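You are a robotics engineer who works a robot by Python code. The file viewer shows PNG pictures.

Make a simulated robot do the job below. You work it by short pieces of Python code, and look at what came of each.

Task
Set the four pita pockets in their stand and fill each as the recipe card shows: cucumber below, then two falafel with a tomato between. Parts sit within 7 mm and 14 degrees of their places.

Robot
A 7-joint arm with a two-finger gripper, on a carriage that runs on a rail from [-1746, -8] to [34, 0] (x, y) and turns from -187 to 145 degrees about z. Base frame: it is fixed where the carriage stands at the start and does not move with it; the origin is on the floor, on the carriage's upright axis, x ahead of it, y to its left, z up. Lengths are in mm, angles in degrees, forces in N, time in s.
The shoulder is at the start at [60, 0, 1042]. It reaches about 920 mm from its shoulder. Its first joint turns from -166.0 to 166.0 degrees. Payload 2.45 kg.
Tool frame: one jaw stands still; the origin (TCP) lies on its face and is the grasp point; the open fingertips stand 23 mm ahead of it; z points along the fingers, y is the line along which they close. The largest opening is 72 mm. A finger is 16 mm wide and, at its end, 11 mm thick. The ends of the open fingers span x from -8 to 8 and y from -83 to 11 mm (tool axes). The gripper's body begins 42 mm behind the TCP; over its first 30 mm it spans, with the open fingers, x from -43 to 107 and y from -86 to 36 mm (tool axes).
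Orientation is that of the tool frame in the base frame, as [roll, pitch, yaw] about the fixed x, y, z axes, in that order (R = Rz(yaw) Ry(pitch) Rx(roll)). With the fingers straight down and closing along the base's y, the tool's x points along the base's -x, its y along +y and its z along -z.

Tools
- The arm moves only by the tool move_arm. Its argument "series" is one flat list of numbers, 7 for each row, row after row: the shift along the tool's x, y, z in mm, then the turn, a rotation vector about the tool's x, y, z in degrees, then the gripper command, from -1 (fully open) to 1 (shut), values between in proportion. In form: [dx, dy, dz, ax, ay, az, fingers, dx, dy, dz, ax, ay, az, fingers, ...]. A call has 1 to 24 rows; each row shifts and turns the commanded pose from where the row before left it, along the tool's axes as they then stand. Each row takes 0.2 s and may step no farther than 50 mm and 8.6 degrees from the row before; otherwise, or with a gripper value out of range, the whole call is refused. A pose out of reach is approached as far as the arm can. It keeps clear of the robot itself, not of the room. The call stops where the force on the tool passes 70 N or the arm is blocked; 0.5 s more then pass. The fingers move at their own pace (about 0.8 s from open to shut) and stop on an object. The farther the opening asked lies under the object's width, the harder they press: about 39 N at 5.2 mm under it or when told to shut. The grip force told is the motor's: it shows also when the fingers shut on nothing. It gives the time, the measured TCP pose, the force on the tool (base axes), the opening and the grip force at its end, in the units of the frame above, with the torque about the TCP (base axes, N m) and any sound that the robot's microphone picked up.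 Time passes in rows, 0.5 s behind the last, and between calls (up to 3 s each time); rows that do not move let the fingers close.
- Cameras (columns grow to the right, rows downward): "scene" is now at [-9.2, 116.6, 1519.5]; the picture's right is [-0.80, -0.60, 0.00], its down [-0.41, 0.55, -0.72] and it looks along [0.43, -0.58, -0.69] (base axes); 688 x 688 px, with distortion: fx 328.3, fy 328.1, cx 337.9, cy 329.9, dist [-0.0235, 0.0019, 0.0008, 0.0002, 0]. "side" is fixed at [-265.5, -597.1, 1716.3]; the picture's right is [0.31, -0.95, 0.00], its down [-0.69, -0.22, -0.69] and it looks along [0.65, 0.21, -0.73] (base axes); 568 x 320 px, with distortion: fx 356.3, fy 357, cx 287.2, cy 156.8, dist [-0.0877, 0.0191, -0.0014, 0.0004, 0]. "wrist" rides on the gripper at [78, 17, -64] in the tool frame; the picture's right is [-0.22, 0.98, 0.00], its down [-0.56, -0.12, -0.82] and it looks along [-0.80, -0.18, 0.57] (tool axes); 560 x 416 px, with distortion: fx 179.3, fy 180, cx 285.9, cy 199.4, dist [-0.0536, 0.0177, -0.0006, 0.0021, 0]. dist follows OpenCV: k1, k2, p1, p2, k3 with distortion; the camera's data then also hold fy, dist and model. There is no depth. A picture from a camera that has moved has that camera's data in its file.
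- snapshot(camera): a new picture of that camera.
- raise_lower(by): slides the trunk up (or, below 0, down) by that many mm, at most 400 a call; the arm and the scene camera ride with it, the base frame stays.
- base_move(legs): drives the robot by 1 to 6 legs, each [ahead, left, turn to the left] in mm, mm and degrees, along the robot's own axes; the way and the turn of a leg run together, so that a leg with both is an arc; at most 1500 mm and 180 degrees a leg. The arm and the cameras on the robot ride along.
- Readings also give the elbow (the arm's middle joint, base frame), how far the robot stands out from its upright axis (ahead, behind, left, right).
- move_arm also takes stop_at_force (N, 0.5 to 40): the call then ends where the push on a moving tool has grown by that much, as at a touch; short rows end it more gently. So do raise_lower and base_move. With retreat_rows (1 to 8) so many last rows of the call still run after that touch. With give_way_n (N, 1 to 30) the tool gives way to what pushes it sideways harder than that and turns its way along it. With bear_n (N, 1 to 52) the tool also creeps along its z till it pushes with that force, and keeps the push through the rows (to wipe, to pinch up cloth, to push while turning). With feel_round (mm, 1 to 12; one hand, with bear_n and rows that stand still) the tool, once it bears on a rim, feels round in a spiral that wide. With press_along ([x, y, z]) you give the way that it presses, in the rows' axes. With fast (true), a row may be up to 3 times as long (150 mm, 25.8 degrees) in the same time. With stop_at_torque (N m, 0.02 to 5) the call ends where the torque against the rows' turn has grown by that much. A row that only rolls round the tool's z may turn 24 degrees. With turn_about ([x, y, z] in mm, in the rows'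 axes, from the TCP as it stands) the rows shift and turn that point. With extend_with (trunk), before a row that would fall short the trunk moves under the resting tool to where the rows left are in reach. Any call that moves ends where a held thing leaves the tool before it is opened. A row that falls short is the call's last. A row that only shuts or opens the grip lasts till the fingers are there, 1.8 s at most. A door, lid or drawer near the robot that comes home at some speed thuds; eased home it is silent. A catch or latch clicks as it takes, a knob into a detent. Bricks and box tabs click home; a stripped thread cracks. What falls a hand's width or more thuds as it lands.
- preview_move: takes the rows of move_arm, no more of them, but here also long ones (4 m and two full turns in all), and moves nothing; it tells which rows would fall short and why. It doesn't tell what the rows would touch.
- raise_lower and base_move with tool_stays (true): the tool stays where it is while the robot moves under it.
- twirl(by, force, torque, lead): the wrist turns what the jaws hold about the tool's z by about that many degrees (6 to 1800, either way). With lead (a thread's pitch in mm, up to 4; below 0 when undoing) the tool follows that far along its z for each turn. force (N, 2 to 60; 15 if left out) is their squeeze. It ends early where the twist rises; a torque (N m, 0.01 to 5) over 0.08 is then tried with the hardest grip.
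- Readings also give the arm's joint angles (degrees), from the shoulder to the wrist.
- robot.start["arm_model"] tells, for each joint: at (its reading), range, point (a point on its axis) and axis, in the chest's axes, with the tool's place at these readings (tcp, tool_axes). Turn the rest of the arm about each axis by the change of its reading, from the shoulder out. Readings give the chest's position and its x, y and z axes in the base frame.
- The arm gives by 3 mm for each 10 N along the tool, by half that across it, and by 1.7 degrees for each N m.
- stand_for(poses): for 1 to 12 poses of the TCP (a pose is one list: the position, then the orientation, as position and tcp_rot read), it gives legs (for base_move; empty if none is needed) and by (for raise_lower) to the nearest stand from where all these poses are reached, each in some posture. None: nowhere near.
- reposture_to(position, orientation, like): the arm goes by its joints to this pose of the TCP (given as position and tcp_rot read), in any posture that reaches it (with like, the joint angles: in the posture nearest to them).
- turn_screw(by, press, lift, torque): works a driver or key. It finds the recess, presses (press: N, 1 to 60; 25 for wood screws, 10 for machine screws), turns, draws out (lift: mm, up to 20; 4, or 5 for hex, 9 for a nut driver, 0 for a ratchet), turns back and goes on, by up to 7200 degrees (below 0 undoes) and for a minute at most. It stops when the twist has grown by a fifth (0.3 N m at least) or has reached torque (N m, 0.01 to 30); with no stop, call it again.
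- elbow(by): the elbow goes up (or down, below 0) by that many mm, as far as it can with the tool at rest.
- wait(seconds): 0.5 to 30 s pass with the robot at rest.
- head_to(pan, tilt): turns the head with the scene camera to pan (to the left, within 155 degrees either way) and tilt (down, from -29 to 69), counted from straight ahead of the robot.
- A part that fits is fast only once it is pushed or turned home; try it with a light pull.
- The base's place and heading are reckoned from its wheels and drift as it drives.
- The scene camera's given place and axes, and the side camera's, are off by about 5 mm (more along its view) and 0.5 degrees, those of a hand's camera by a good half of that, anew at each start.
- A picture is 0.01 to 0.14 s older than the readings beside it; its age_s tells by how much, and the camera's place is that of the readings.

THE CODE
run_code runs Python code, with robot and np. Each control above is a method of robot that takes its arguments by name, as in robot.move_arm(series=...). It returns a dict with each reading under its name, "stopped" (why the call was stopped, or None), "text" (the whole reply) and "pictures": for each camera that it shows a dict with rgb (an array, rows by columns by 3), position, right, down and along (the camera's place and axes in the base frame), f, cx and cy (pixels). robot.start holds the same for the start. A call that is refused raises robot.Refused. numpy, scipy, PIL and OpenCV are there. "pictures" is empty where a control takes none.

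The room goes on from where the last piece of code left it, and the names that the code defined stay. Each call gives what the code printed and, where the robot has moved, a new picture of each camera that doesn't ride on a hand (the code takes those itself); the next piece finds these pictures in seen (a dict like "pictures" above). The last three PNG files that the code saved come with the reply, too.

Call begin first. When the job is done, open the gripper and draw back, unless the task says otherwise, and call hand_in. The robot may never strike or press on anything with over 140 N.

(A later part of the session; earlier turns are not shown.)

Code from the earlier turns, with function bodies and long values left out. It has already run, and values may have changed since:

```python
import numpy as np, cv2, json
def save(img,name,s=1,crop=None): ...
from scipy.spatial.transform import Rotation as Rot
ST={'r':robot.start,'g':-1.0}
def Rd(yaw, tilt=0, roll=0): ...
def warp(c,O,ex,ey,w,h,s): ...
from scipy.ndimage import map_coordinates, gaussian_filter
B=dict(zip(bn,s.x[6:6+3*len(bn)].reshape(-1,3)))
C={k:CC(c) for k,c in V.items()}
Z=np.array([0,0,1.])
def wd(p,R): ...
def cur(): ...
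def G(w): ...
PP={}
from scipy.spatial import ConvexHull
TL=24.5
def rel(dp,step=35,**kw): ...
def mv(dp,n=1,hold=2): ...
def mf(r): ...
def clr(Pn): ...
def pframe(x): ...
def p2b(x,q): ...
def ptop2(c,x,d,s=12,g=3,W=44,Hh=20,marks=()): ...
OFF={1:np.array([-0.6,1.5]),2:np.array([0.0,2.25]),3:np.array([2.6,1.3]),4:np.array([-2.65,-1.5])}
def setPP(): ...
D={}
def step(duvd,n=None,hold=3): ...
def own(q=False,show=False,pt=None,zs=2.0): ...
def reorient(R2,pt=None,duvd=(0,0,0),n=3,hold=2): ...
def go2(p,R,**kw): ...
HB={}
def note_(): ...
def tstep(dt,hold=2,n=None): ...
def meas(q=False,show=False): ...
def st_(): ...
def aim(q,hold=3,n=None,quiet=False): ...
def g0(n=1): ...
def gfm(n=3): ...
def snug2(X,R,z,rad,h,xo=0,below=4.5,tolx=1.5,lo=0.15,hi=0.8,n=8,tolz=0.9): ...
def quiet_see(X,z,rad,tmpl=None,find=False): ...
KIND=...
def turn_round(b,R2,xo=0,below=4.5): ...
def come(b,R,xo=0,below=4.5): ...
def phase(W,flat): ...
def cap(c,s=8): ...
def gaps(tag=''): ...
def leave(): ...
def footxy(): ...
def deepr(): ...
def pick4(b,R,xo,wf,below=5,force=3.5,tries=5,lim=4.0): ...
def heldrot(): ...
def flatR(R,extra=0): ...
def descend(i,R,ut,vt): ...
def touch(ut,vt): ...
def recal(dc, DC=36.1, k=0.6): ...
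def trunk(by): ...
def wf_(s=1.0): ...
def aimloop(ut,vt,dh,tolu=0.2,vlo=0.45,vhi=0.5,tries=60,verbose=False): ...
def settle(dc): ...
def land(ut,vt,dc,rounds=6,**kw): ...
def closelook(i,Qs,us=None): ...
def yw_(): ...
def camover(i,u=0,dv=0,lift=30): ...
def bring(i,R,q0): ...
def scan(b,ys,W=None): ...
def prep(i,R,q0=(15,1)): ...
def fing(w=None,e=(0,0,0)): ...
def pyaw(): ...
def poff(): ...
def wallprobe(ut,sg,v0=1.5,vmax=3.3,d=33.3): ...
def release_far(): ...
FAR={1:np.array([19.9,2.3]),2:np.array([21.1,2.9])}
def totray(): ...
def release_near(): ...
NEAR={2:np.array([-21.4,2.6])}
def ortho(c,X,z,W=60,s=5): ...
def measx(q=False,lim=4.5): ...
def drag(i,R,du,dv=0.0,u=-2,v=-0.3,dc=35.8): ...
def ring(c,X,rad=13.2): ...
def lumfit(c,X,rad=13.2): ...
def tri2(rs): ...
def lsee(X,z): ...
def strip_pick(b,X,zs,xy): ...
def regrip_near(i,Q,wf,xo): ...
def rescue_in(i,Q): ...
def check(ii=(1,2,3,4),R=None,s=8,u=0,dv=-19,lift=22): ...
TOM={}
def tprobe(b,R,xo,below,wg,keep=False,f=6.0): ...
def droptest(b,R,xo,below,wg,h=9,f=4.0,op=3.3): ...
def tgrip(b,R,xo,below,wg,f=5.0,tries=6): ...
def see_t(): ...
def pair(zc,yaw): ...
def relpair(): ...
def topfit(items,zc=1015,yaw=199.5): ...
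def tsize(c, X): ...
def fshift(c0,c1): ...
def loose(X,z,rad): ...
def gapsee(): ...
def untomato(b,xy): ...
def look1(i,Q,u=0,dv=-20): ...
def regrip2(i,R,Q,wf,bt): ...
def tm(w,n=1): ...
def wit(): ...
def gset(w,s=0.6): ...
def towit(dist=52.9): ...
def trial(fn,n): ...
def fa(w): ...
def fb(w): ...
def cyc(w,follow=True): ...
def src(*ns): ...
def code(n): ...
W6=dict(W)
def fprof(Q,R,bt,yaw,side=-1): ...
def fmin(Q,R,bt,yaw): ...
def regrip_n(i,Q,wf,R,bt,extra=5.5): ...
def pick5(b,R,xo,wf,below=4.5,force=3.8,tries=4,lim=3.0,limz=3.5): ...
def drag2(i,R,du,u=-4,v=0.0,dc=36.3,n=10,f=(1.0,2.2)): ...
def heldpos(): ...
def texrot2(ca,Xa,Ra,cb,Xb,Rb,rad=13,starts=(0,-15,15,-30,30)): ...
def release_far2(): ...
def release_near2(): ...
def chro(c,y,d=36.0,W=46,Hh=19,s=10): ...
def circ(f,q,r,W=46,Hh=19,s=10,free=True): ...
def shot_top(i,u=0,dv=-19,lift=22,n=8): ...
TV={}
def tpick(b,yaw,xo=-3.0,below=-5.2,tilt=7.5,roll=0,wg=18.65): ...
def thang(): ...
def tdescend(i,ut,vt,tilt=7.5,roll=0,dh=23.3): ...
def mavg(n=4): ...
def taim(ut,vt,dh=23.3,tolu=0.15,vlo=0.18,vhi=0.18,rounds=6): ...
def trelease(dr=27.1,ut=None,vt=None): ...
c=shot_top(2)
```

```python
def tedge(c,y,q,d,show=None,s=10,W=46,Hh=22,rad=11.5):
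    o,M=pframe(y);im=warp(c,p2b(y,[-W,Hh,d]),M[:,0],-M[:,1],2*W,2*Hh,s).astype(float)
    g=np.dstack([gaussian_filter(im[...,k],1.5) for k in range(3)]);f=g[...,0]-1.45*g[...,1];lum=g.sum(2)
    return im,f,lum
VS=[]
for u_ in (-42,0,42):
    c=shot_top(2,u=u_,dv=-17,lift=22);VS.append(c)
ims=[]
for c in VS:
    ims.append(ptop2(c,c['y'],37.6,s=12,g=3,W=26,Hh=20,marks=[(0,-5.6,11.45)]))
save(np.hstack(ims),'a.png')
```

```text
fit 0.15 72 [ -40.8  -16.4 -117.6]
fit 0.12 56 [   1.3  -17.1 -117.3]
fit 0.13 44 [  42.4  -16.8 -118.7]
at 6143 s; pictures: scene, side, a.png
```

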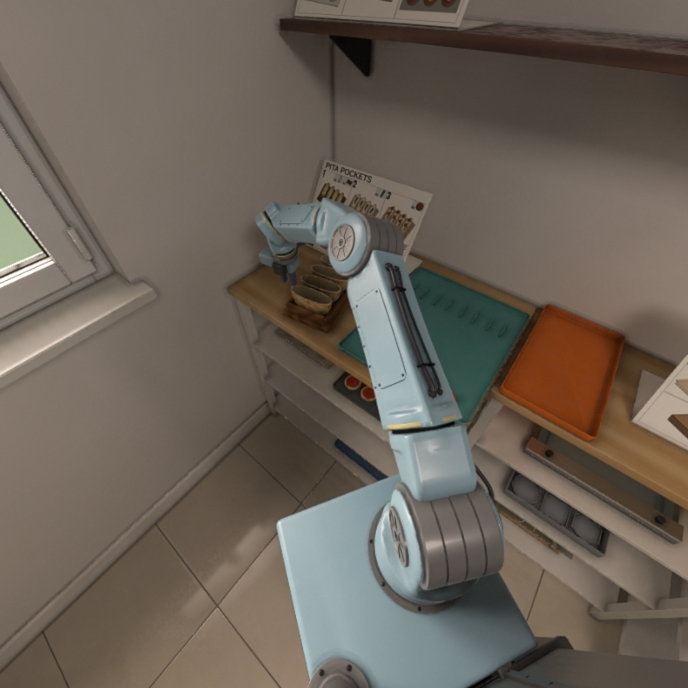

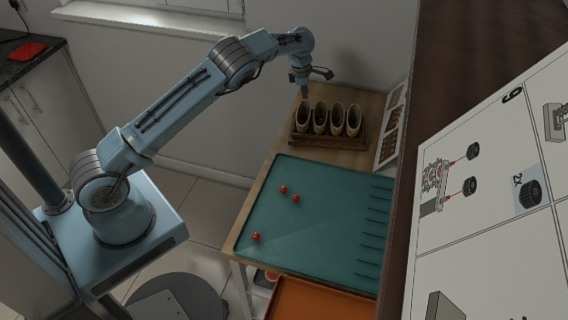

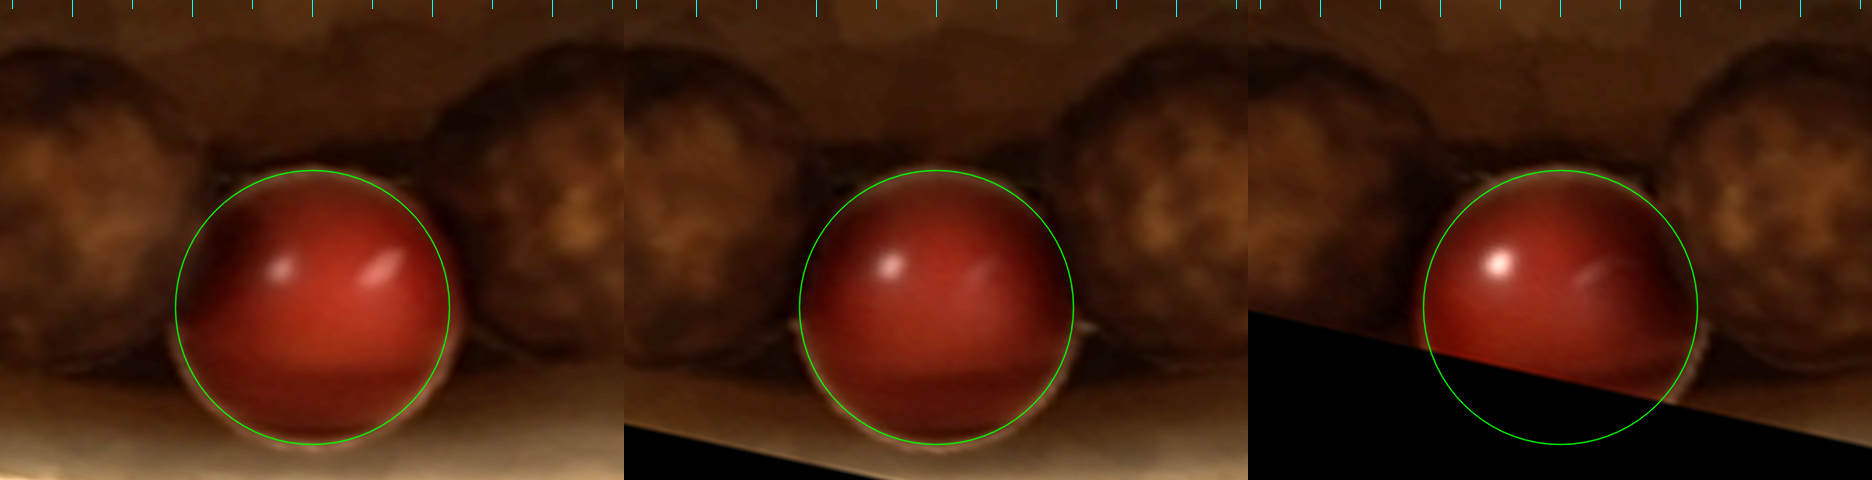

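```python
TOM[2]=np.array([0.1,-5.6])
totray();trunk(ST['r']['trunk travel left (down, up)'][1]-14);B['t4'][2]=875.0
come('t4',Rd(279))
Wt=scan('t4',[279,289,299]);print(phase(Wt,20.4),B['t4'])
```

```text
yaw 279 width 21.64 before [ -0.  -12.4  20.3] after [ -0.3 -11.7  20.3]
  yaw 289 width 20.58 before [  0.  -12.3  20.2] after [ -0.6 -11.   20.2]
  yaw 299 width 21.26 before [  0.  -11.8  19.5] after [  0.3 -11.7  19.5]
(np.float64(20.75), np.float64(0.09684868145824595)) [ 174.45 -364.11  875.  ]
at 6169 s; pictures: scene, side
```

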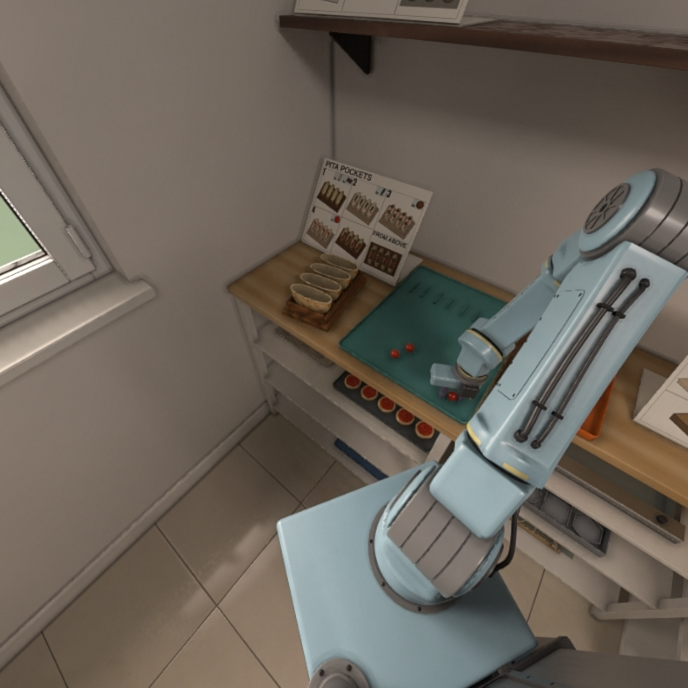

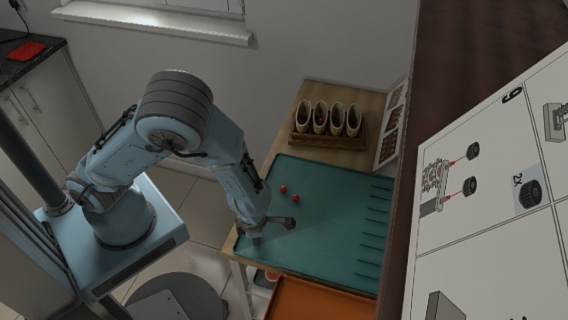

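```python
Wt=scan('t4',[291,246]);assert max(Wt.values())<20.9
save(tpick('t4',268.5,wg=18.5),'a.png')
rel([10,-35,-35],step=10,q=True);q2,c2=thang()
```

```text
yaw 291 width 20.58 before [ -1.5 -11.7  20. ] after [ -1.5 -11.   20. ]
  yaw 246 width 20.44 before [ -0.8 -12.1  19.6] after [ -2.  -11.4  19.6]
  below -4.9 gf 5.3 width 18.41 before [ -2.74 -10.12  29.42] held [-2.88 -9.39 29.4 ] F [-0.14, -0.02, 0.09]
size-based [-2.84 -9.36 29.34] 11.44 48
lifted [-2.88 -9.3  29.62] size [-1.06 -8.82 27.74] 11.66 31 gf 5.0 w 18.37
bt [-2.88 -9.41 29.62]
hangs [-2.88 -9.35 29.57] size [-1.93 -9.12 28.56] 46 gf 4.9 6198.5
at 6199 s; pictures: scene, side, a.png
```

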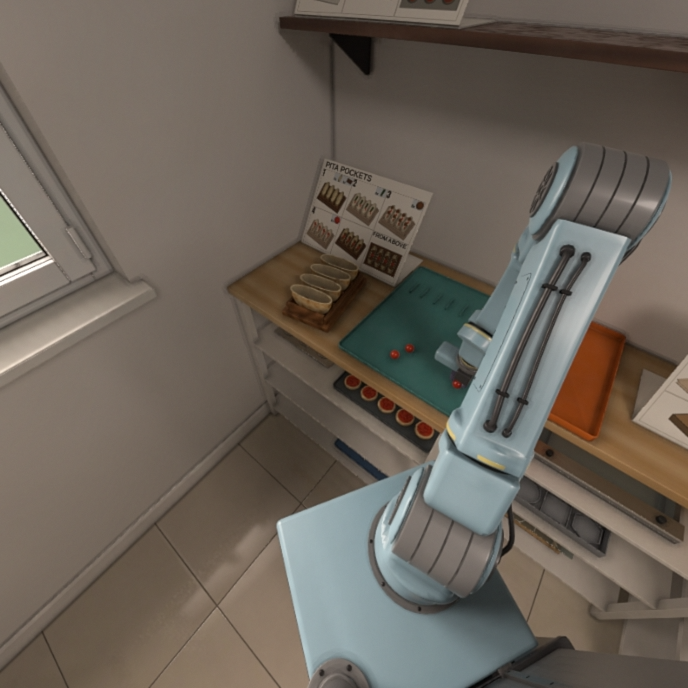

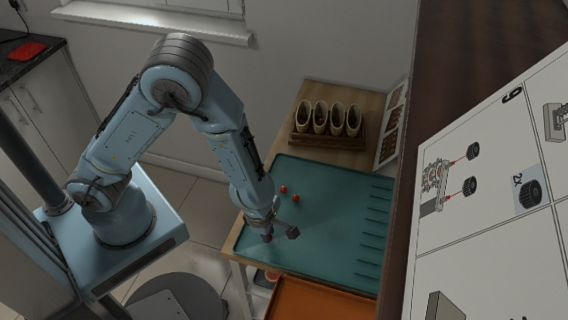

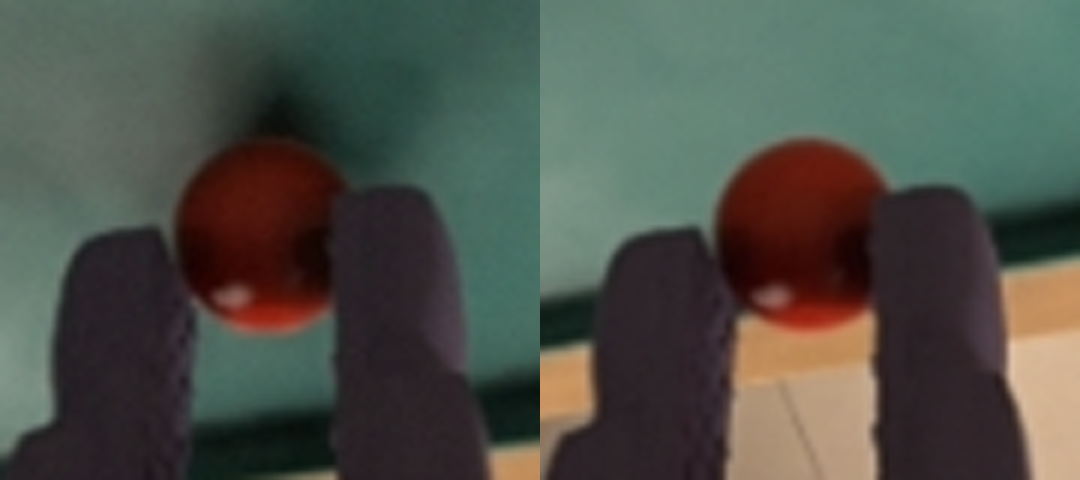

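```python
HB['bt']=np.array([-2.7,-9.42,29.62]);HB['w']=18.37
def tdescend(i,ut,vt,tilt=7.5,roll=0):
    R=Rd(270+PP[i][3],tilt,roll);bring(i,R,(ut,vt+1.5))
    for d,dv in ((-10,1.2),(6,1.0),(16,0.5),(21,0.2)): aim([ut,vt+dv,d],quiet=d<21)
    return R
def aim3(q):
    # as aim, but the picture is taken once the arm has come to rest
    aim(q,hold=3,quiet=True)
R=tdescend(3,-0.75,-5.2)
print(taim(-0.75,-5.2,tolu=0.15,vlo=0.18,vhi=0.15),gfm(3),st_(),ST['r']['trunk travel left (down, up)'])
```

```text
err [-1.84 -1.1  -1.41] [ 0.08  0.01 -0.18]
  aim [-0.75 -5.   21.  ] ball [-0.99 -4.45 20.68] F [0.21, 0.1, 0.14] pita [ 0.08 -0.8 ] yaw 1.00 roll [-0.4 -0.1]
  avg [-0.97 -4.47 20.65] [0.01 0.02 0.01]
  avg [-0.69 -5.19 22.6 ] [0.   0.01 0.02]
True 4.6000000000000005 F [-0.08, 0.21, 0.01] pita [ 0.19 -0.81] yaw 1.16 roll [-0.2 -0. ] [-579.0, 11.0]
at 6227 s; pictures: scene, side
```

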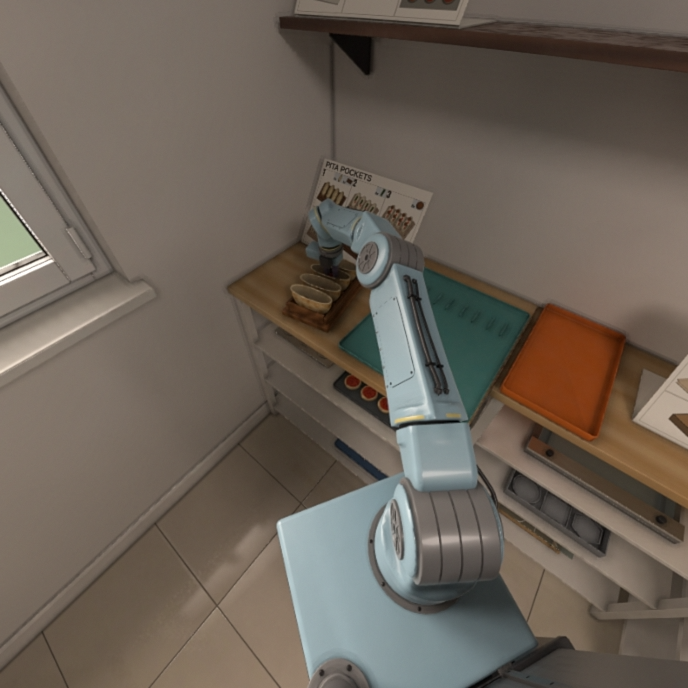

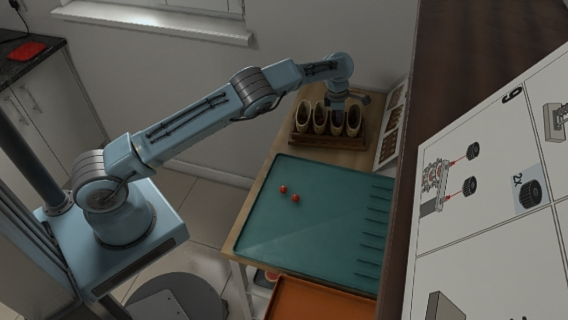

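```python
PP[4][3]=7.0;OFF[4]=np.array([0.05,1.1]);setPP()
trelease(27.1,-0.7,-5.2)
TOM[3]=HB['rest'][:2].copy()
c=shot_top(3);TV['3b']=c
save(np.vstack([ptop2(TV[3],TV[3]['y'],36.2,s=10,marks=[(*FAR[3],13.2),(*NEAR[3],13.2)]),ptop2(c,c['y'],36.2,s=10,marks=[(*FAR[3],13.2),(*NEAR[3],13.2),(*TOM[3],11.55)])]),'a.png')
```

```text
ball [-1.04 -5.46 25.58] F [0.36, -0.07, 0.0] pita [0.88 0.21] yaw -0.08 roll [-0.4  0. ]
  ball [-0.92 -5.29 27.25] F [-0.11, 0.15, 0.08] pita [0.9 0.2] yaw -0.09 roll [-0.4 -0.1]
dt 0.9 w 21.3
  ball [-0.88 -5.27 27.24] F [0.01, -0.04, 0.14] pita [0.88 0.2 ] yaw -0.17 roll [-0.4 -0.1]
  ball [-0.84 -5.16 17.36] F [0, 0, 0] pita [0.93 0.18] yaw -0.08 roll [-0.4 -0. ]
  ball [-1.41 -4.28 -2.67] F [0, 0, 0] pita [0.87 0.21] yaw -0.17 roll [-0.4 -0.1]
fit 0.14 58 [   1.3  -20.2 -115.8]
at 6236 s; pictures: scene, side, a.png
```

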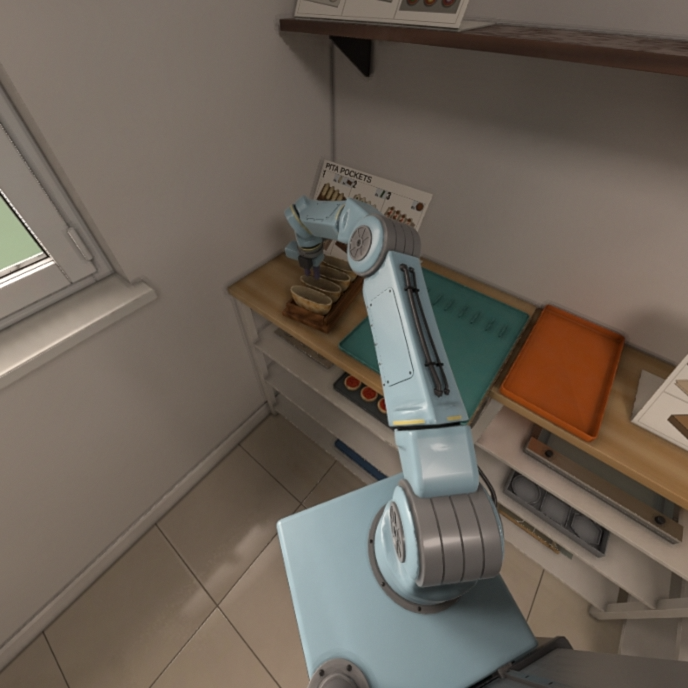

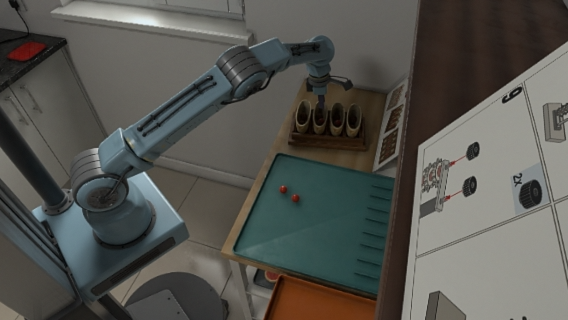

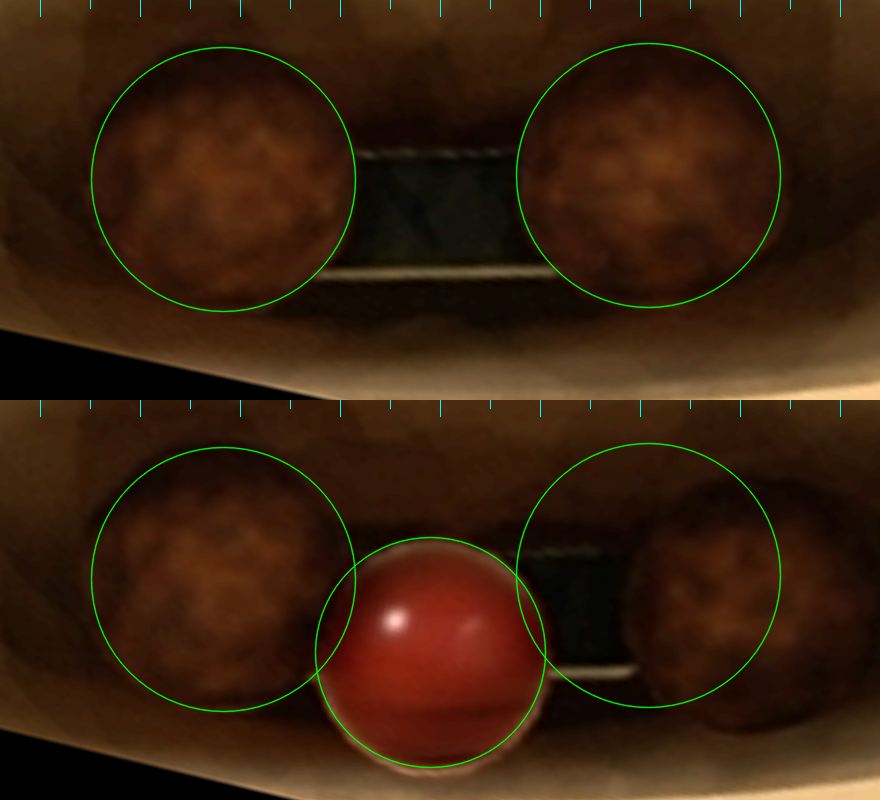

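```python
def lathe(R):
    la=np.radians([-75,-45,-15,15,45,75]);az=np.radians(22.5+45*np.arange(8))
    return np.array([[R*np.cos(l)*np.cos(a),R*np.cos(l)*np.sin(a),R*np.sin(l)] for l in la for a in az])
def dense(V):
    h=ConvexHull(V);E_={tuple(sorted((s[a],s[b]))) for s in h.simplices for a,b in ((0,1),(1,2),(0,2))}
    return np.vstack([V[a]+(V[b]-V[a])*t for a,b in E_ for t in np.linspace(0,1,25)])
PT=dense(lathe(1.0))
def wprof(R,state,phis,below=4.5):
    P_=Rot.from_euler('y',state,degrees=True).apply(PT*R);P_=P_[P_[:,2]>-below];out=[]
    for f in np.radians(phis):
        x=P_@[np.sin(f),np.cos(f),0];out.append(x.max()-x.min())
    return np.array(out)
ph_=np.arange(0,181,7.5)
print(ph_)
for st in (0,32.1,61.9,90): print(st,wprof(11.5,st,ph_).round(1))
def wfit(W,R,soft=0.25):
    ys=np.array(list(W));ws=np.array(list(W.values()));g=np.arange(0,360,1.0);res=[]
    for st in (0,32.1,61.9,90):
        w=wprof(R,st,g);w=w-soft*(w-w[0])
        cs=[np.sqrt(np.mean((np.interp((ys-p)%360,g,w)-ws)**2)) for p in np.arange(0,180,1.0)];k=int(np.argmin(cs));res.append((st,k,round(cs[k],2)))
    return res
print('f6',wfit(W6,13.2));print('f5',wfit({160:24.52,175:25.3,190:25.11,205:24.08,220:24.8,235:25.47,250:25.26,265:24.49,280:25.04,295:24.94,310:25.41,325:25.23},13.2))
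W2_={248.5:21.25,270:21.92,279:22.08,289.5:21.31,293.5:21.36,299:21.68};print('t2',wfit(W2_,11.5))
```

```text
[  0.    7.5  15.   22.5  30.   37.5  45.   52.5  60.   67.5  75.   82.5  90.   97.5 105.  112.5 120.  127.5 135.  142.5 150.  157.5 165.  172.5 180. ]
0 [20.5 21.5 22.  22.2 22.  21.5 20.5 21.5 22.  22.2 22.  21.5 20.5 21.5 22.  22.2 22.  21.5 20.5 21.5 22.  22.2 22.  21.5 20.5]
32.1 [20.5 21.7 22.5 22.9 23.  22.6 21.8 21.5 22.  22.2 22.3 22.  21.4 22.  22.3 22.2 22.  21.5 21.8 22.6 23.  22.9 22.5 21.7 20.5]
61.9 [20.5 21.6 22.2 22.5 22.4 22.4 22.8 22.9 22.5 22.2 22.3 22.3 22.2 22.3 22.3 22.2 22.5 22.9 22.8 22.4 22.4 22.5 22.2 21.6 20.5]
90 [20.5 21.1 21.4 21.2 21.1 21.8 22.1 22.  22.  22.6 22.9 22.7 22.2 22.7 22.9 22.6 22.  22.  22.1 21.8 21.1 21.2 21.4 21.1 20.5]
f6 [(0, 169, np.float64(0.53)), (32.1, 137, np.float64(0.45)), (61.9, 26, np.float64(0.39)), (90, 0, np.float64(0.3))]
f5 [(0, 121, np.float64(0.55)), (32.1, 29, np.float64(0.25)), (61.9, 20, np.float64(0.38)), (90, 32, np.float64(0.61))]
t2 [(0, 124, np.float64(0.38)), (32.1, 21, np.float64(0.13)), (61.9, 3, np.float64(0.36)), (90, 53, np.float64(0.31))]
at 6236 s; pictures: none, as the robot has not moved
```

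```python
def troll(b,yaw,ang,xy=None):
    K=KIND[b[0]];Ra,Rb=(Rd(yaw,ang),Rd(yaw)) if ang>0 else (Rd(yaw),Rd(yaw,-ang))
    turn_round(b,Ra,0,3.5);c0=snug2(B[b],Ra,K['z'],K['rad'],K['flat']/2+0.6,below=3.5,lo=0.0,hi=0.9)
    ST['g']=G(K['flat']-1.1);g0(4);gf=gfm(3);c2=quiet_see(c0['Y'],K['z'],K['rad']);bt=c2['q'].copy();print('roll: gf %.1f'%gf,bt.round(1));assert gf>4
    X=c2['Y'].copy();rel(10*Z,step=5,q=True);D['x']=PP[1].copy();reorient(Rb,pt=bt,n=int(np.ceil(abs(ang)/4)),hold=1);ST['P']=max(ST['P'],0.5)
    if xy is not None:X[:2]=xy;go2(X+10*Z-Rb@bt,Rb)
    go2(X+2.5*Z-Rb@bt,Rb,step=4)
    for k in range(10):
        mv([0,0,-0.6],1,hold=3)
        if mf(ST['r'])[2]>0.6:break
    ST['g']=G(K['flat']+3.6);g0(4);tstep([0,1.5,0]);ST['g']=G(K['wo']);g0(3);c=quiet_see(X,K['z'],K['rad'],find=True);B[b]=c['Y'];print('set',B[b].round(1))
totray();trunk(ST['r']['trunk travel left (down, up)'][1]-14)
come('t2',Rd(205))
Wt=scan('t2',[207,195,201]);print(B['t2'])
```

```text
yaw 207 width 20.95 before [  0.2 -12.5  19.9] after [ -0.2 -10.7  19.9]
  yaw 195 width 21.64 before [ -0.3 -11.7  20. ] after [  0.2 -11.1  20. ]
  yaw 201 width 21.21 before [  1.2 -12.1  19.4] after [  0.2 -11.3  19.4]
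[ 349.66 -381.49  875.  ]
at 6264 s; pictures: scene, side
```

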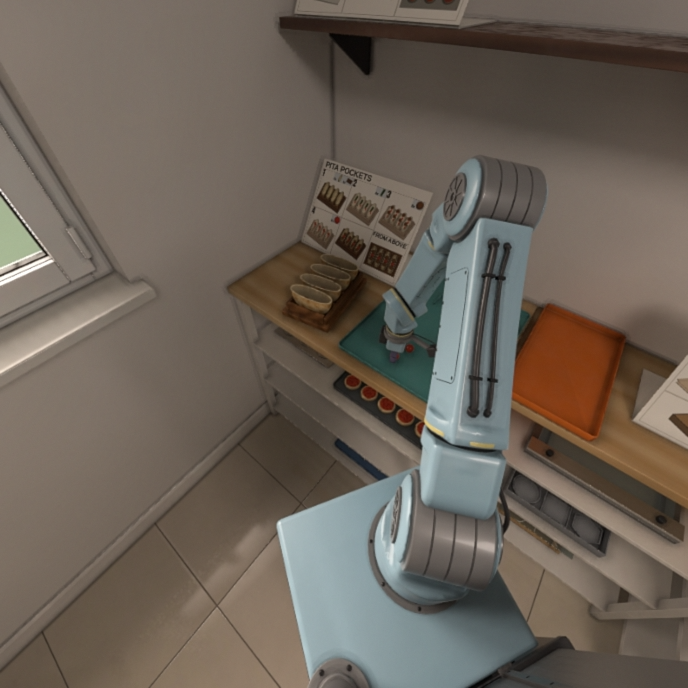

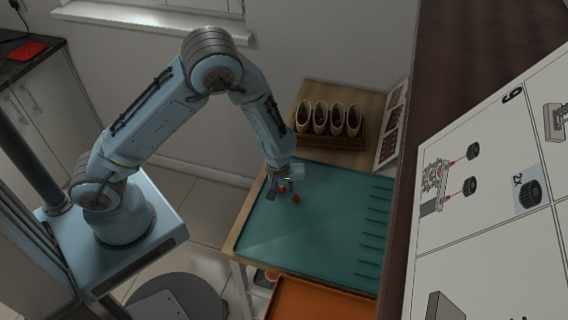

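```python
Wt=scan('t2',[208.5]);assert min(Wt.values())<20.85
troll('t2',208.5,32,xy=(375,-400))
Wt=scan('t2',[208.5,253.5,298.5]);print(wfit(Wt,11.5))
```

```text
yaw 208.5 width 21.16 before [  1.  -11.9  20.5] after [  0.9 -10.8  20.5]
Traceback (most recent call last):
  File "code396", line 1, in <module>
    Wt=scan('t2',[208.5]);assert min(Wt.values())<20.85
                                 ^^^^^^^^^^^^^^^^^^^^^^
AssertionError
at 6270 s; pictures: scene, side
```

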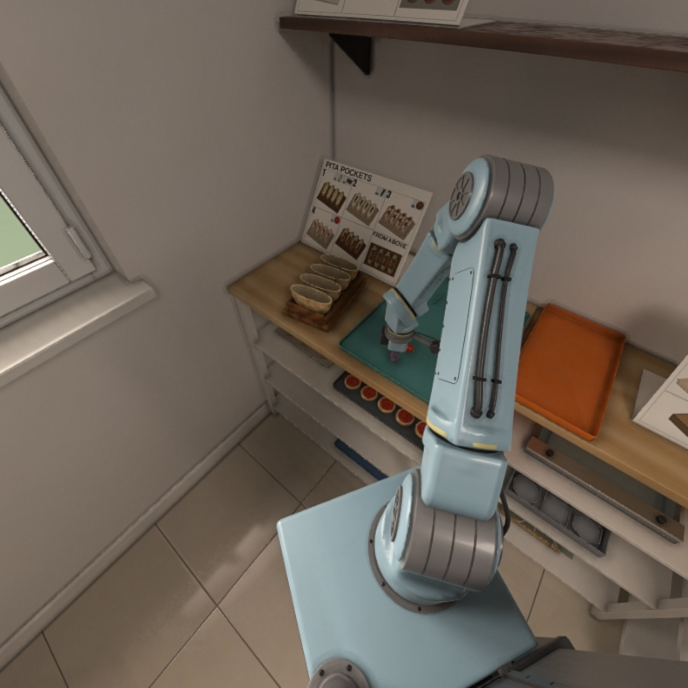

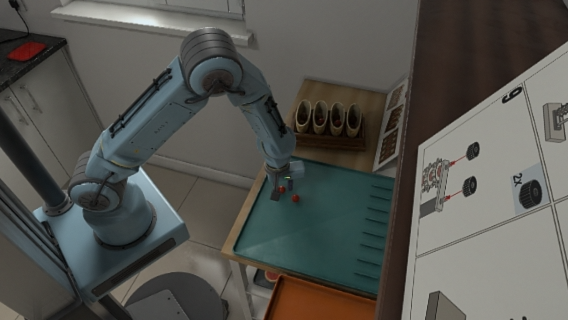

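```python
Wt=scan('t2',[204.6]);assert min(Wt.values())<20.9
troll('t2',204.6,32,xy=(375,-400))
Wt=scan('t2',[204.6,249.6,294.6]);print(wfit(Wt,11.5))
```

```text
yaw 204.6 width 20.53 before [ -0.2 -12.   19.8] after [  0.7 -10.9  19.8]
roll: gf 10.7 [ -0.1 -10.1  20.9]
set [ 374.7 -400.   875. ]
  yaw 204.6 width 20.54 before [  1.4 -12.2  20.2] after [  1.6 -10.3  20.2]
  yaw 249.6 width 20.54 before [  0.7 -12.5  20.7] after [  0.8 -10.9  20.7]
  yaw 294.6 width 20.45 before [  0.9 -12.3  20. ] after [  0.9 -10.9  20. ]
[(0, 70, np.float64(0.07)), (32.1, 116, np.float64(0.66)), (61.9, 104, np.float64(1.2)), (90, 83, np.float64(0.75))]
at 6316 s; pictures: scene, side
```

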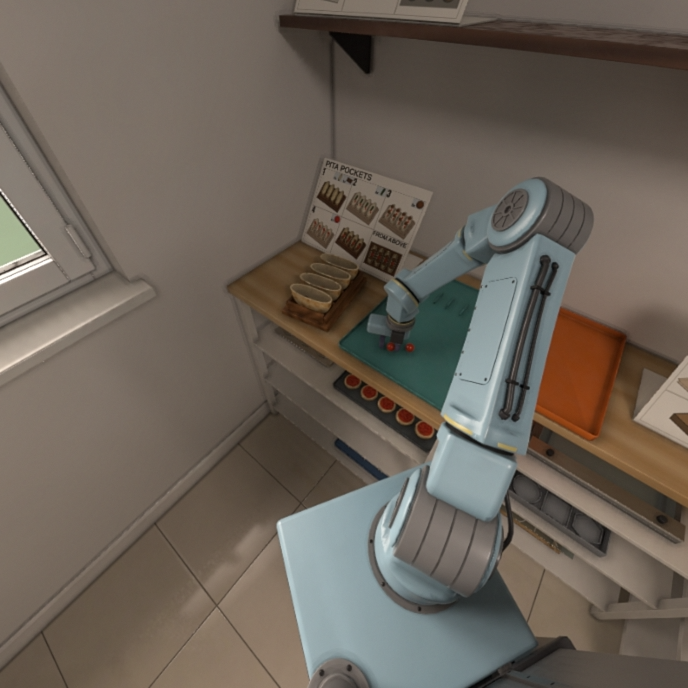

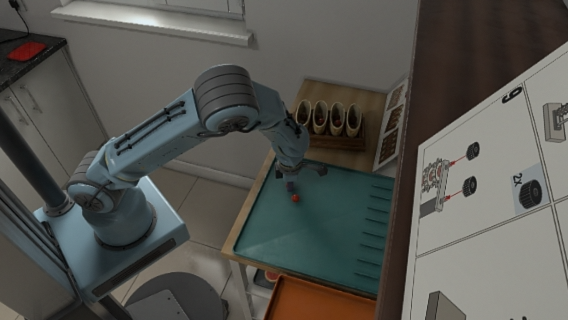

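```python
rel(40*Z,q=True)
for roll in (0,4,-4):
    R_=Rd(280,0,roll);go2([420,-470,905],R_,w=21.5);go2([420,-470,892],R_,step=3);zs=[]
    for k in range(14):
        trunk(-1.0);wf_(0.5);F=mf(ST['r'])[2];zs.append((ST['r']['position'][2],F))
        if F>1.0:break
    zc=zs[-1][0]+0.1*zs[-1][1];Rm=Rot.from_euler('xyz',ST['r']['tcp_rot'],degrees=True).as_matrix()
    print('roll',roll,zs[-2:],'cmd',cur()[0][2].round(2),'y-axis z',Rm[2,1].round(4),'x-axis z',Rm[2,0].round(4))
    trunk(k+1.0)
```

```text
roll 0 [(886.6, -0.01), (886.6, 2.28)] cmd 885.92 y-axis z -0.0 x-axis z 0.0
roll 4 [(887.8, 0.51), (887.8, 2.6)] cmd 885.78 y-axis z -0.068 x-axis z 0.0035
roll -4 [(890.0, -0.1), (889.6, 1.68)] cmd 889.0 y-axis z 0.068 x-axis z 0.0017
at 6342 s; pictures: scene, side
```

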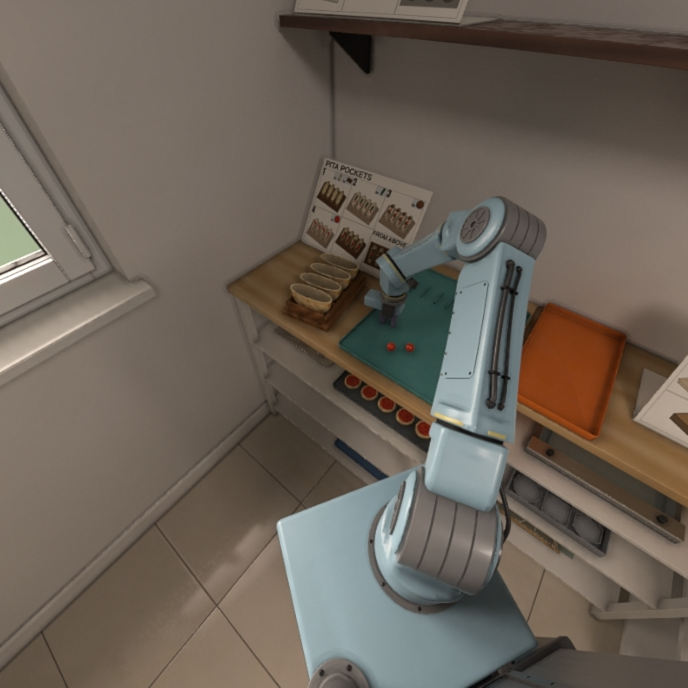

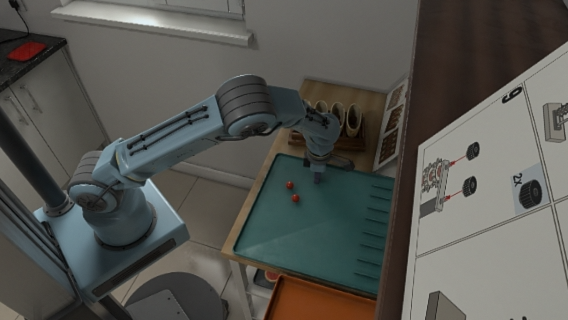

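```python
TT=23.4
HF=ConvexHull(lathe(13.2)).equations;HT=ConvexHull(lathe(11.55)).equations
def sd(P_,Hq,c_):
    q=(P_-np.array(c_))*[1,1,-1];return (q@Hq[:,:3].T+Hq[:,3]).max(1)
def fpts(w):
    out={}
    for nm in ('fix','mov'):
        L=[]
        for z in np.r_[TT,TT-2,TT-5,np.arange(15,-32,-2.5)]:
            t=np.interp(-z,[-TT,0,20,42],[11,12,14,15]) if nm=='fix' else np.interp(-z,[-TT,-5,0,16,22,42],[11,12,16,19,23,24])
            ys=np.linspace(0,t,8 if z==TT else 3);xs=np.linspace(-8,8,11 if z>14 else 2)
            L+=[[x,y_ if nm=='fix' else -w-y_,z] for x in xs for y_ in ys if z==TT or abs(x)==8 or y_==t]
        out[nm]=np.array(L)
    return out
def clear(Q,R,bt,w,yaw,balls=(),toms=()):
    M=pframe([0,0,0,yaw])[1];o={}
    for nm,P_ in fpts(w).items():
        q=np.array(Q)+(P_-bt)@R.T@M;m=q[:,2]>-0.3;cl_=clr(q[m]);z_=P_[m,2]
        o[nm+'tip']=cl_[z_>10].min()-0.8;o[nm+'rim']=cl_[z_<=10].min()-2.9 if (z_<=10).any() else 9
        ob=[sd(q,HF,b_).min() for b_ in balls]+[sd(q,HT,t_).min() for t_ in toms]
        if ob:o[nm+'obj']=min(ob)
    return {k:round(float(v),1) for k,v in o.items()}
PF=dense(lathe(13.2))*[1,1,-1]
def tipgrip(R,yaw,h,xo,P_=PF):
    M=pframe([0,0,0,yaw])[1];t=P_@M.T@R;t=t[(t[:,2]<-h)&(np.abs(t[:,0]+xo)<8)];return np.array([xo,-t[:,1].max(),TT+h]),t[:,1].max()-t[:,1].min()
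Qn=np.array([-22.0,2.0,36.1]);Tq=(-0.6,-5.7,37.7);yaw3=10.6;res=[]
for ps_ in (0,22.5):
  for roll in (0,4,8,12):
    for tilt in (0,4,7.5):
      for h in (5,6.5):
        for xo in (-4.5,-3,-1.5,0,1.5,3,4.5):
            R_=Rd(270+yaw3+ps_,tilt,roll);bt,w_=tipgrip(R_,yaw3,h,xo)
            a=clear(Qn,R_,bt,w_,yaw3,toms=[Tq]);b_=clear(Qn,R_,bt+[0,-1,0],w_+3.6,yaw3,toms=[Tq])
            res.append((min(min(a.values()),min(b_.values())),ps_,roll,tilt,h,xo,round(w_,1),{k:min(a[k],b_[k]) for k in a}))
res.sort(key=lambda t:-t[0])
for ps_ in (0,22.5):
    for h in (5,6.5):
        for r_ in [r_ for r_ in res if r_[1]==ps_ and r_[4]==h][:4]:print(r_)
```

```text
(0.1, 0, 12, 4, 5, -4.5, np.float64(22.0), {'fixtip': 0.3, 'fixrim': 0.4, 'fixobj': 22.8, 'movtip': 7.7, 'movrim': 7.7, 'movobj': 0.1})
(-0.4, 0, 12, 0, 5, -3, np.float64(21.9), {'fixtip': 1.3, 'fixrim': -0.1, 'fixobj': 22.8, 'movtip': 8.6, 'movrim': 7.7, 'movobj': -0.4})
(-0.4, 0, 12, 0, 5, -1.5, np.float64(21.9), {'fixtip': 1.7, 'fixrim': 0.3, 'fixobj': 22.8, 'movtip': 9.1, 'movrim': 8.2, 'movobj': -0.4})
(-0.5, 0, 12, 4, 5, -3, np.float64(22.1), {'fixtip': 1.5, 'fixrim': -0.5, 'fixobj': 22.9, 'movtip': 9.2, 'movrim': 7.6, 'movobj': 0.1})
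(1.0, 0, 12, 4, 6.5, -4.5, np.float64(20.7), {'fixtip': 1.1, 'fixrim': 1.0, 'fixobj': 22.2, 'movtip': 8.0, 'movrim': 7.8, 'movobj': 1.5})
(0.9, 0, 12, 0, 6.5, -1.5, np.float64(20.7), {'fixtip': 2.4, 'fixrim': 0.9, 'fixobj': 22.3, 'movtip': 9.2, 'movrim': 8.2, 'movobj': 1.0})
(0.6, 0, 8, 7.5, 6.5, -4.5, np.float64(20.5), {'fixtip': 2.0, 'fixrim': 0.6, 'fixobj': 21.8, 'movtip': 8.5, 'movrim': 7.0, 'movobj': 0.6})
(0.5, 0, 12, 0, 6.5, -3, np.float64(20.7), {'fixtip': 2.0, 'fixrim': 0.5, 'fixobj': 22.3, 'movtip': 8.7, 'movrim': 7.7, 'movobj': 1.0})
(-2.6, 22.5, 0, 0, 5, -1.5, np.float64(23.5), {'fixtip': -2.2, 'fixrim': -2.6, 'fixobj': 18.3, 'movtip': 0.5, 'movrim': -2.4, 'movobj': -2.4})
(-3.9, 22.5, 4, 4, 5, -3, np.float64(23.6), {'fixtip': -3.6, 'fixrim': -3.9, 'fixobj': 18.2, 'movtip': 1.4, 'movrim': -1.7, 'movobj': -1.3})
(-4.1, 22.5, 0, 4, 5, -3, np.float64(23.5), {'fixtip': -3.0, 'fixrim': -2.9, 'fixobj': 17.9, 'movtip': 1.0, 'movrim': -4.1, 'movobj': -2.3})
(-4.2, 22.5, 0, 0, 5, -3, np.float64(23.5), {'fixtip': -3.4, 'fixrim': -4.2, 'fixobj': 17.7, 'movtip': 1.3, 'movrim': -1.3, 'movobj': -3.1})
(-2.0, 22.5, 0, 0, 6.5, -1.5, np.float64(21.8), {'fixtip': -1.5, 'fixrim': -2.0, 'fixobj': 17.9, 'movtip': 0.6, 'movrim': -1.9, 'movobj': -1.2})
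(-2.4, 22.5, 4, 0, 6.5, 0, np.float64(21.8), {'fixtip': -0.4, 'fixrim': -2.4, 'fixobj': 18.5, 'movtip': -0.5, 'movrim': -2.3, 'movobj': 0.5})
(-3.3, 22.5, 0, 4, 6.5, -3, np.float64(21.8), {'fixtip': -2.2, 'fixrim': -2.1, 'fixobj': 17.9, 'movtip': 1.6, 'movrim': -3.3, 'movobj': -1.0})
(-3.4, 22.5, 4, 4, 6.5, -3, np.float64(21.8), {'fixtip': -2.7, 'fixrim': -3.4, 'fixobj': 17.8, 'movtip': 1.7, 'movrim': -1.7, 'movobj': -0.0})
at 6342 s; pictures: none, as the robot has not moved
```

```python
Rz22=Rot.from_euler('z',22.5,degrees=True)
HF=ConvexHull(Rz22.apply(lathe(13.2))).equations;HT=ConvexHull(Rz22.apply(lathe(11.55))).equations
PF=dense(Rz22.apply(lathe(13.2)));PTm=dense(Rz22.apply(lathe(11.55)))
res=[]
for ps_ in (0,5,10,22.5):
  for roll in (0,4,8,12,15):
    for tilt in (0,4,7.5):
      for h in (5,6.5):
        for xo in (-4.5,-3,-1.5,0,1.5,3):
            R_=Rd(270+yaw3+ps_,tilt,roll);bt,w_=tipgrip(R_,yaw3,h,xo,PF)
            a=clear(Qn,R_,bt,w_,yaw3,toms=[Tq]);b_=clear(Qn,R_,bt+[0,-1,0],w_+3.6,yaw3,toms=[Tq])
            res.append((min(min(a.values()),min(b_.values())),ps_,roll,tilt,h,xo,round(float(w_),1),{k:min(a[k],b_[k]) for k in ('fixtip','fixrim','movrim','movobj')}))
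res.sort(key=lambda t:-t[0])
for ps_ in (0,5,10,22.5):
    for h in (5,6.5):
        for r_ in [r_ for r_ in res if r_[1]==ps_ and r_[4]==h][:3]:print(r_)
print('tomato out, hand leaning away')
res2=[]
for ps_ in (-10,0,10):
  for roll in (-18,-22,-26,-30):
    for tilt in (4,8,12,16):
        for xo in (-5,-3,-1,1):
            R_=Rd(270+yaw3+ps_,tilt,roll);bt,w_=tipgrip(R_,yaw3,6.0,xo,PTm)
            a=clear(Tq,R_,bt,w_,yaw3,balls=[Qn,(32.5,0,42)]);b_=clear(Tq,R_,bt+[0,-1,0],w_+3.6,yaw3,balls=[Qn,(32.5,0,42)])
            res2.append((min(min(a.values()),min(b_.values())),round(wd(p2b(PP[3],Tq)-R_@bt,R_)),ps_,roll,tilt,xo,{k:min(a[k],b_[k]) for k in a}))
res2.sort(key=lambda t:-t[0])
for r_ in res2[:2]+[r_ for r_ in res2 if r_[1]<738][:3]:print(r_)
```

```text
(-0.2, 0, 12, 4, 5, -4.5, 23.7, {'fixtip': -0.2, 'fixrim': -0.0, 'movrim': 7.7, 'movobj': 0.1})
(-0.4, 0, 12, 0, 5, -1.5, 23.7, {'fixtip': 1.2, 'fixrim': -0.2, 'movrim': 8.2, 'movobj': -0.4})
(-0.6, 0, 12, 0, 5, -3, 23.7, {'fixtip': 0.8, 'fixrim': -0.6, 'movrim': 7.7, 'movobj': -0.4})
(0.4, 0, 12, 4, 6.5, -4.5, 22.4, {'fixtip': 0.5, 'fixrim': 0.4, 'movrim': 7.9, 'movobj': 1.5})
(0.2, 0, 8, 4, 6.5, -4.5, 22.0, {'fixtip': 1.2, 'fixrim': 1.4, 'movrim': 7.8, 'movobj': 0.2})
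(0.2, 0, 8, 7.5, 6.5, -4.5, 22.0, {'fixtip': 1.6, 'fixrim': 0.2, 'movrim': 7.0, 'movobj': 0.6})
(0.0, 5, 12, 4, 5, -1.5, 23.5, {'fixtip': 1.0, 'fixrim': -0.0, 'movrim': 4.5, 'movobj': 0.0})
(-0.4, 5, 12, 0, 5, 0, 23.6, {'fixtip': 1.5, 'fixrim': -0.1, 'movrim': 5.4, 'movobj': -0.4})
(-0.5, 5, 12, 4, 5, -3, 23.5, {'fixtip': -0.3, 'fixrim': -0.5, 'movrim': 6.0, 'movobj': 0.0})
(0.8, 5, 8, 7.5, 6.5, -3, 21.9, {'fixtip': 1.4, 'fixrim': 0.9, 'movrim': 3.7, 'movobj': 0.8})
(0.2, 5, 8, 4, 6.5, -3, 22.1, {'fixtip': 1.1, 'fixrim': 1.0, 'movrim': 5.8, 'movobj': 0.2})
(0.2, 5, 8, 4, 6.5, -1.5, 22.1, {'fixtip': 2.3, 'fixrim': 1.5, 'movrim': 4.3, 'movobj': 0.2})
(0.3, 10, 8, 0, 5, 3, 23.5, {'fixtip': 1.0, 'fixrim': 1.1, 'movrim': 0.4, 'movobj': 0.3})
(0.3, 10, 12, 0, 5, 3, 23.4, {'fixtip': 0.5, 'fixrim': 0.3, 'movrim': 0.6, 'movobj': 1.3})
(-0.1, 10, 12, 4, 5, 0, 23.2, {'fixtip': 0.9, 'fixrim': -0.1, 'movrim': 1.1, 'movobj': 0.7})
(0.8, 10, 8, 0, 6.5, 1.5, 21.7, {'fixtip': 3.1, 'fixrim': 1.4, 'movrim': 1.9, 'movobj': 0.8})
(0.8, 10, 8, 4, 6.5, 0, 21.8, {'fixtip': 2.2, 'fixrim': 2.0, 'movrim': 0.9, 'movobj': 0.8})
(0.6, 10, 12, 0, 6.5, 3, 22.1, {'fixtip': 1.1, 'fixrim': 0.6, 'movrim': 0.8, 'movobj': 2.6})
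(-2.3, 22.5, 0, 0, 5, -1.5, 21.7, {'fixtip': -1.8, 'fixrim': -2.1, 'movrim': -1.9, 'movobj': -2.3})
(-2.4, 22.5, 4, 0, 5, 0, 21.8, {'fixtip': -1.1, 'fixrim': -2.4, 'movrim': -2.3, 'movobj': -0.5})
(-3.6, 22.5, 0, 0, 5, -3, 21.7, {'fixtip': -2.9, 'fixrim': -3.6, 'movrim': -0.9, 'movobj': -3.0})
(-1.8, 22.5, 0, 0, 6.5, -1.5, 20.1, {'fixtip': -1.3, 'fixrim': -1.7, 'movrim': -1.8, 'movobj': -1.0})
(-2.1, 22.5, 4, 0, 6.5, 0, 20.2, {'fixtip': -0.2, 'fixrim': -1.9, 'movrim': -2.1, 'movobj': 0.6})
(-2.5, 22.5, 8, 4, 6.5, -1.5, 20.6, {'fixtip': -1.7, 'fixrim': -2.5, 'movrim': -2.2, 'movobj': 1.6})
tomato out, hand leaning away
(-2.3, 728, 10, -18, 12, -5, {'fixtip': -1.2, 'fixrim': 1.4, 'fixobj': -1.3, 'movtip': 1.1, 'movrim': -0.9, 'movobj': -2.3})
(-2.4, 748, 10, -18, 4, -1, {'fixtip': 0.9, 'fixrim': 1.6, 'fixobj': -2.1, 'movtip': 4.4, 'movrim': 0.1, 'movobj': -2.4})
(-2.3, 728, 10, -18, 12, -5, {'fixtip': -1.2, 'fixrim': 1.4, 'fixobj': -1.3, 'movtip': 1.1, 'movrim': -0.9, 'movobj': -2.3})
(-2.6, 727, 10, -18, 12, -3, {'fixtip': 1.0, 'fixrim': 3.3, 'fixobj': -2.5, 'movtip': 2.9, 'movrim': -2.6, 'movobj': -2.4})
(-2.8, 730, 0, -18, 16, -5, {'fixtip': 2.4, 'fixrim': 4.8, 'fixobj': -2.8, 'movtip': -2.7, 'movrim': -0.2, 'movobj': -2.5})
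at 6342 s; pictures: none, as the robot has not moved
```

```python
rel(60*Z,q=True);trunk(ST['r']['trunk travel left (down, up)'][1]-12)
go2([500,-380,1015],Rd(279,6,-3))
def regrip_n(i,Q,wf,R,bt,extra=4.3):
    HB['bt']=np.array(bt,float);HB['w']=wf;HB['rest']=np.array(Q,float);Q=np.array(Q,float)
    t=p2b(PP[i],Q+[-1,0,-70])-R@HB['bt'];p,R0=cur();go2([p[0],p[1],max(p[2],t[2])],R0);go2([t[0],t[1],max(p[2],t[2])],R,w=wf+extra);go2(t,R)
    D.update(i=i,j=i+1 if i<4 else 3,x=PP[i].copy(),y=PP[min(i+1,4)].copy());own(pt=HB['bt'],q=True)
    if i<4: D['y']=PP[i+1].copy();D['y'][:3]+=D['x'][:3]-PP[i][:3]
    D['ks']=[];D['Rn']=None;note_()
    for d in (-5,12,19,22): aim([Q[0]-0.8,Q[1],d],quiet=True)
    for k in range(5):
        aimloop(Q[0]-0.65,Q[1],Q[2]-13,tolu=0.22,vlo=0.6,vhi=0.4);wf_(0.4);e=gaps('above')
        trunk(-6);e=gaps('in')
        if 0.3<-e[1]+0.07*0<1.3 or k==4:break
        trunk(6)
    trunk(-max(1,Q[2]-D['tx'][2]));wf_(0.6);gaps('in')
R=Rd(270+PP[1][3],6,0)
regrip_n(1,[-20.8,2.2,36.1],25.35,R,[-3.7,-13.3,TL-3.0])
print(fmin(D['tx'],C['hov']['tcp'][1],HB['bt'],D['x'][3]),ST['r']['trunk travel left (down, up)'])
```

```text
Traceback (most recent call last):
  File "code401", line 17, in <module>
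    regrip_n(1,[-20.8,2.2,36.1],25.35,R,[-3.7,-13.3,TL-3.0])
    ~~~~~~~~^^^^^^^^^^^^^^^^^^^^^^^^^^^^^^^^^^^^^^^^^^^^^^^^
  File "code401", line 11, in regrip_n
    aimloop(Q[0]-0.65,Q[1],Q[2]-13,tolu=0.22,vlo=0.6,vhi=0.4);wf_(0.4);e=gaps('above')
                                                              ~~~^^^^^
  File "code179", line 4, in wf_
    r=robot.wait(seconds=s);ST['r']=r;return r
Refused: 0.4 is not a number from 0.5 to 30
at 6357 s; pictures: scene, side
```

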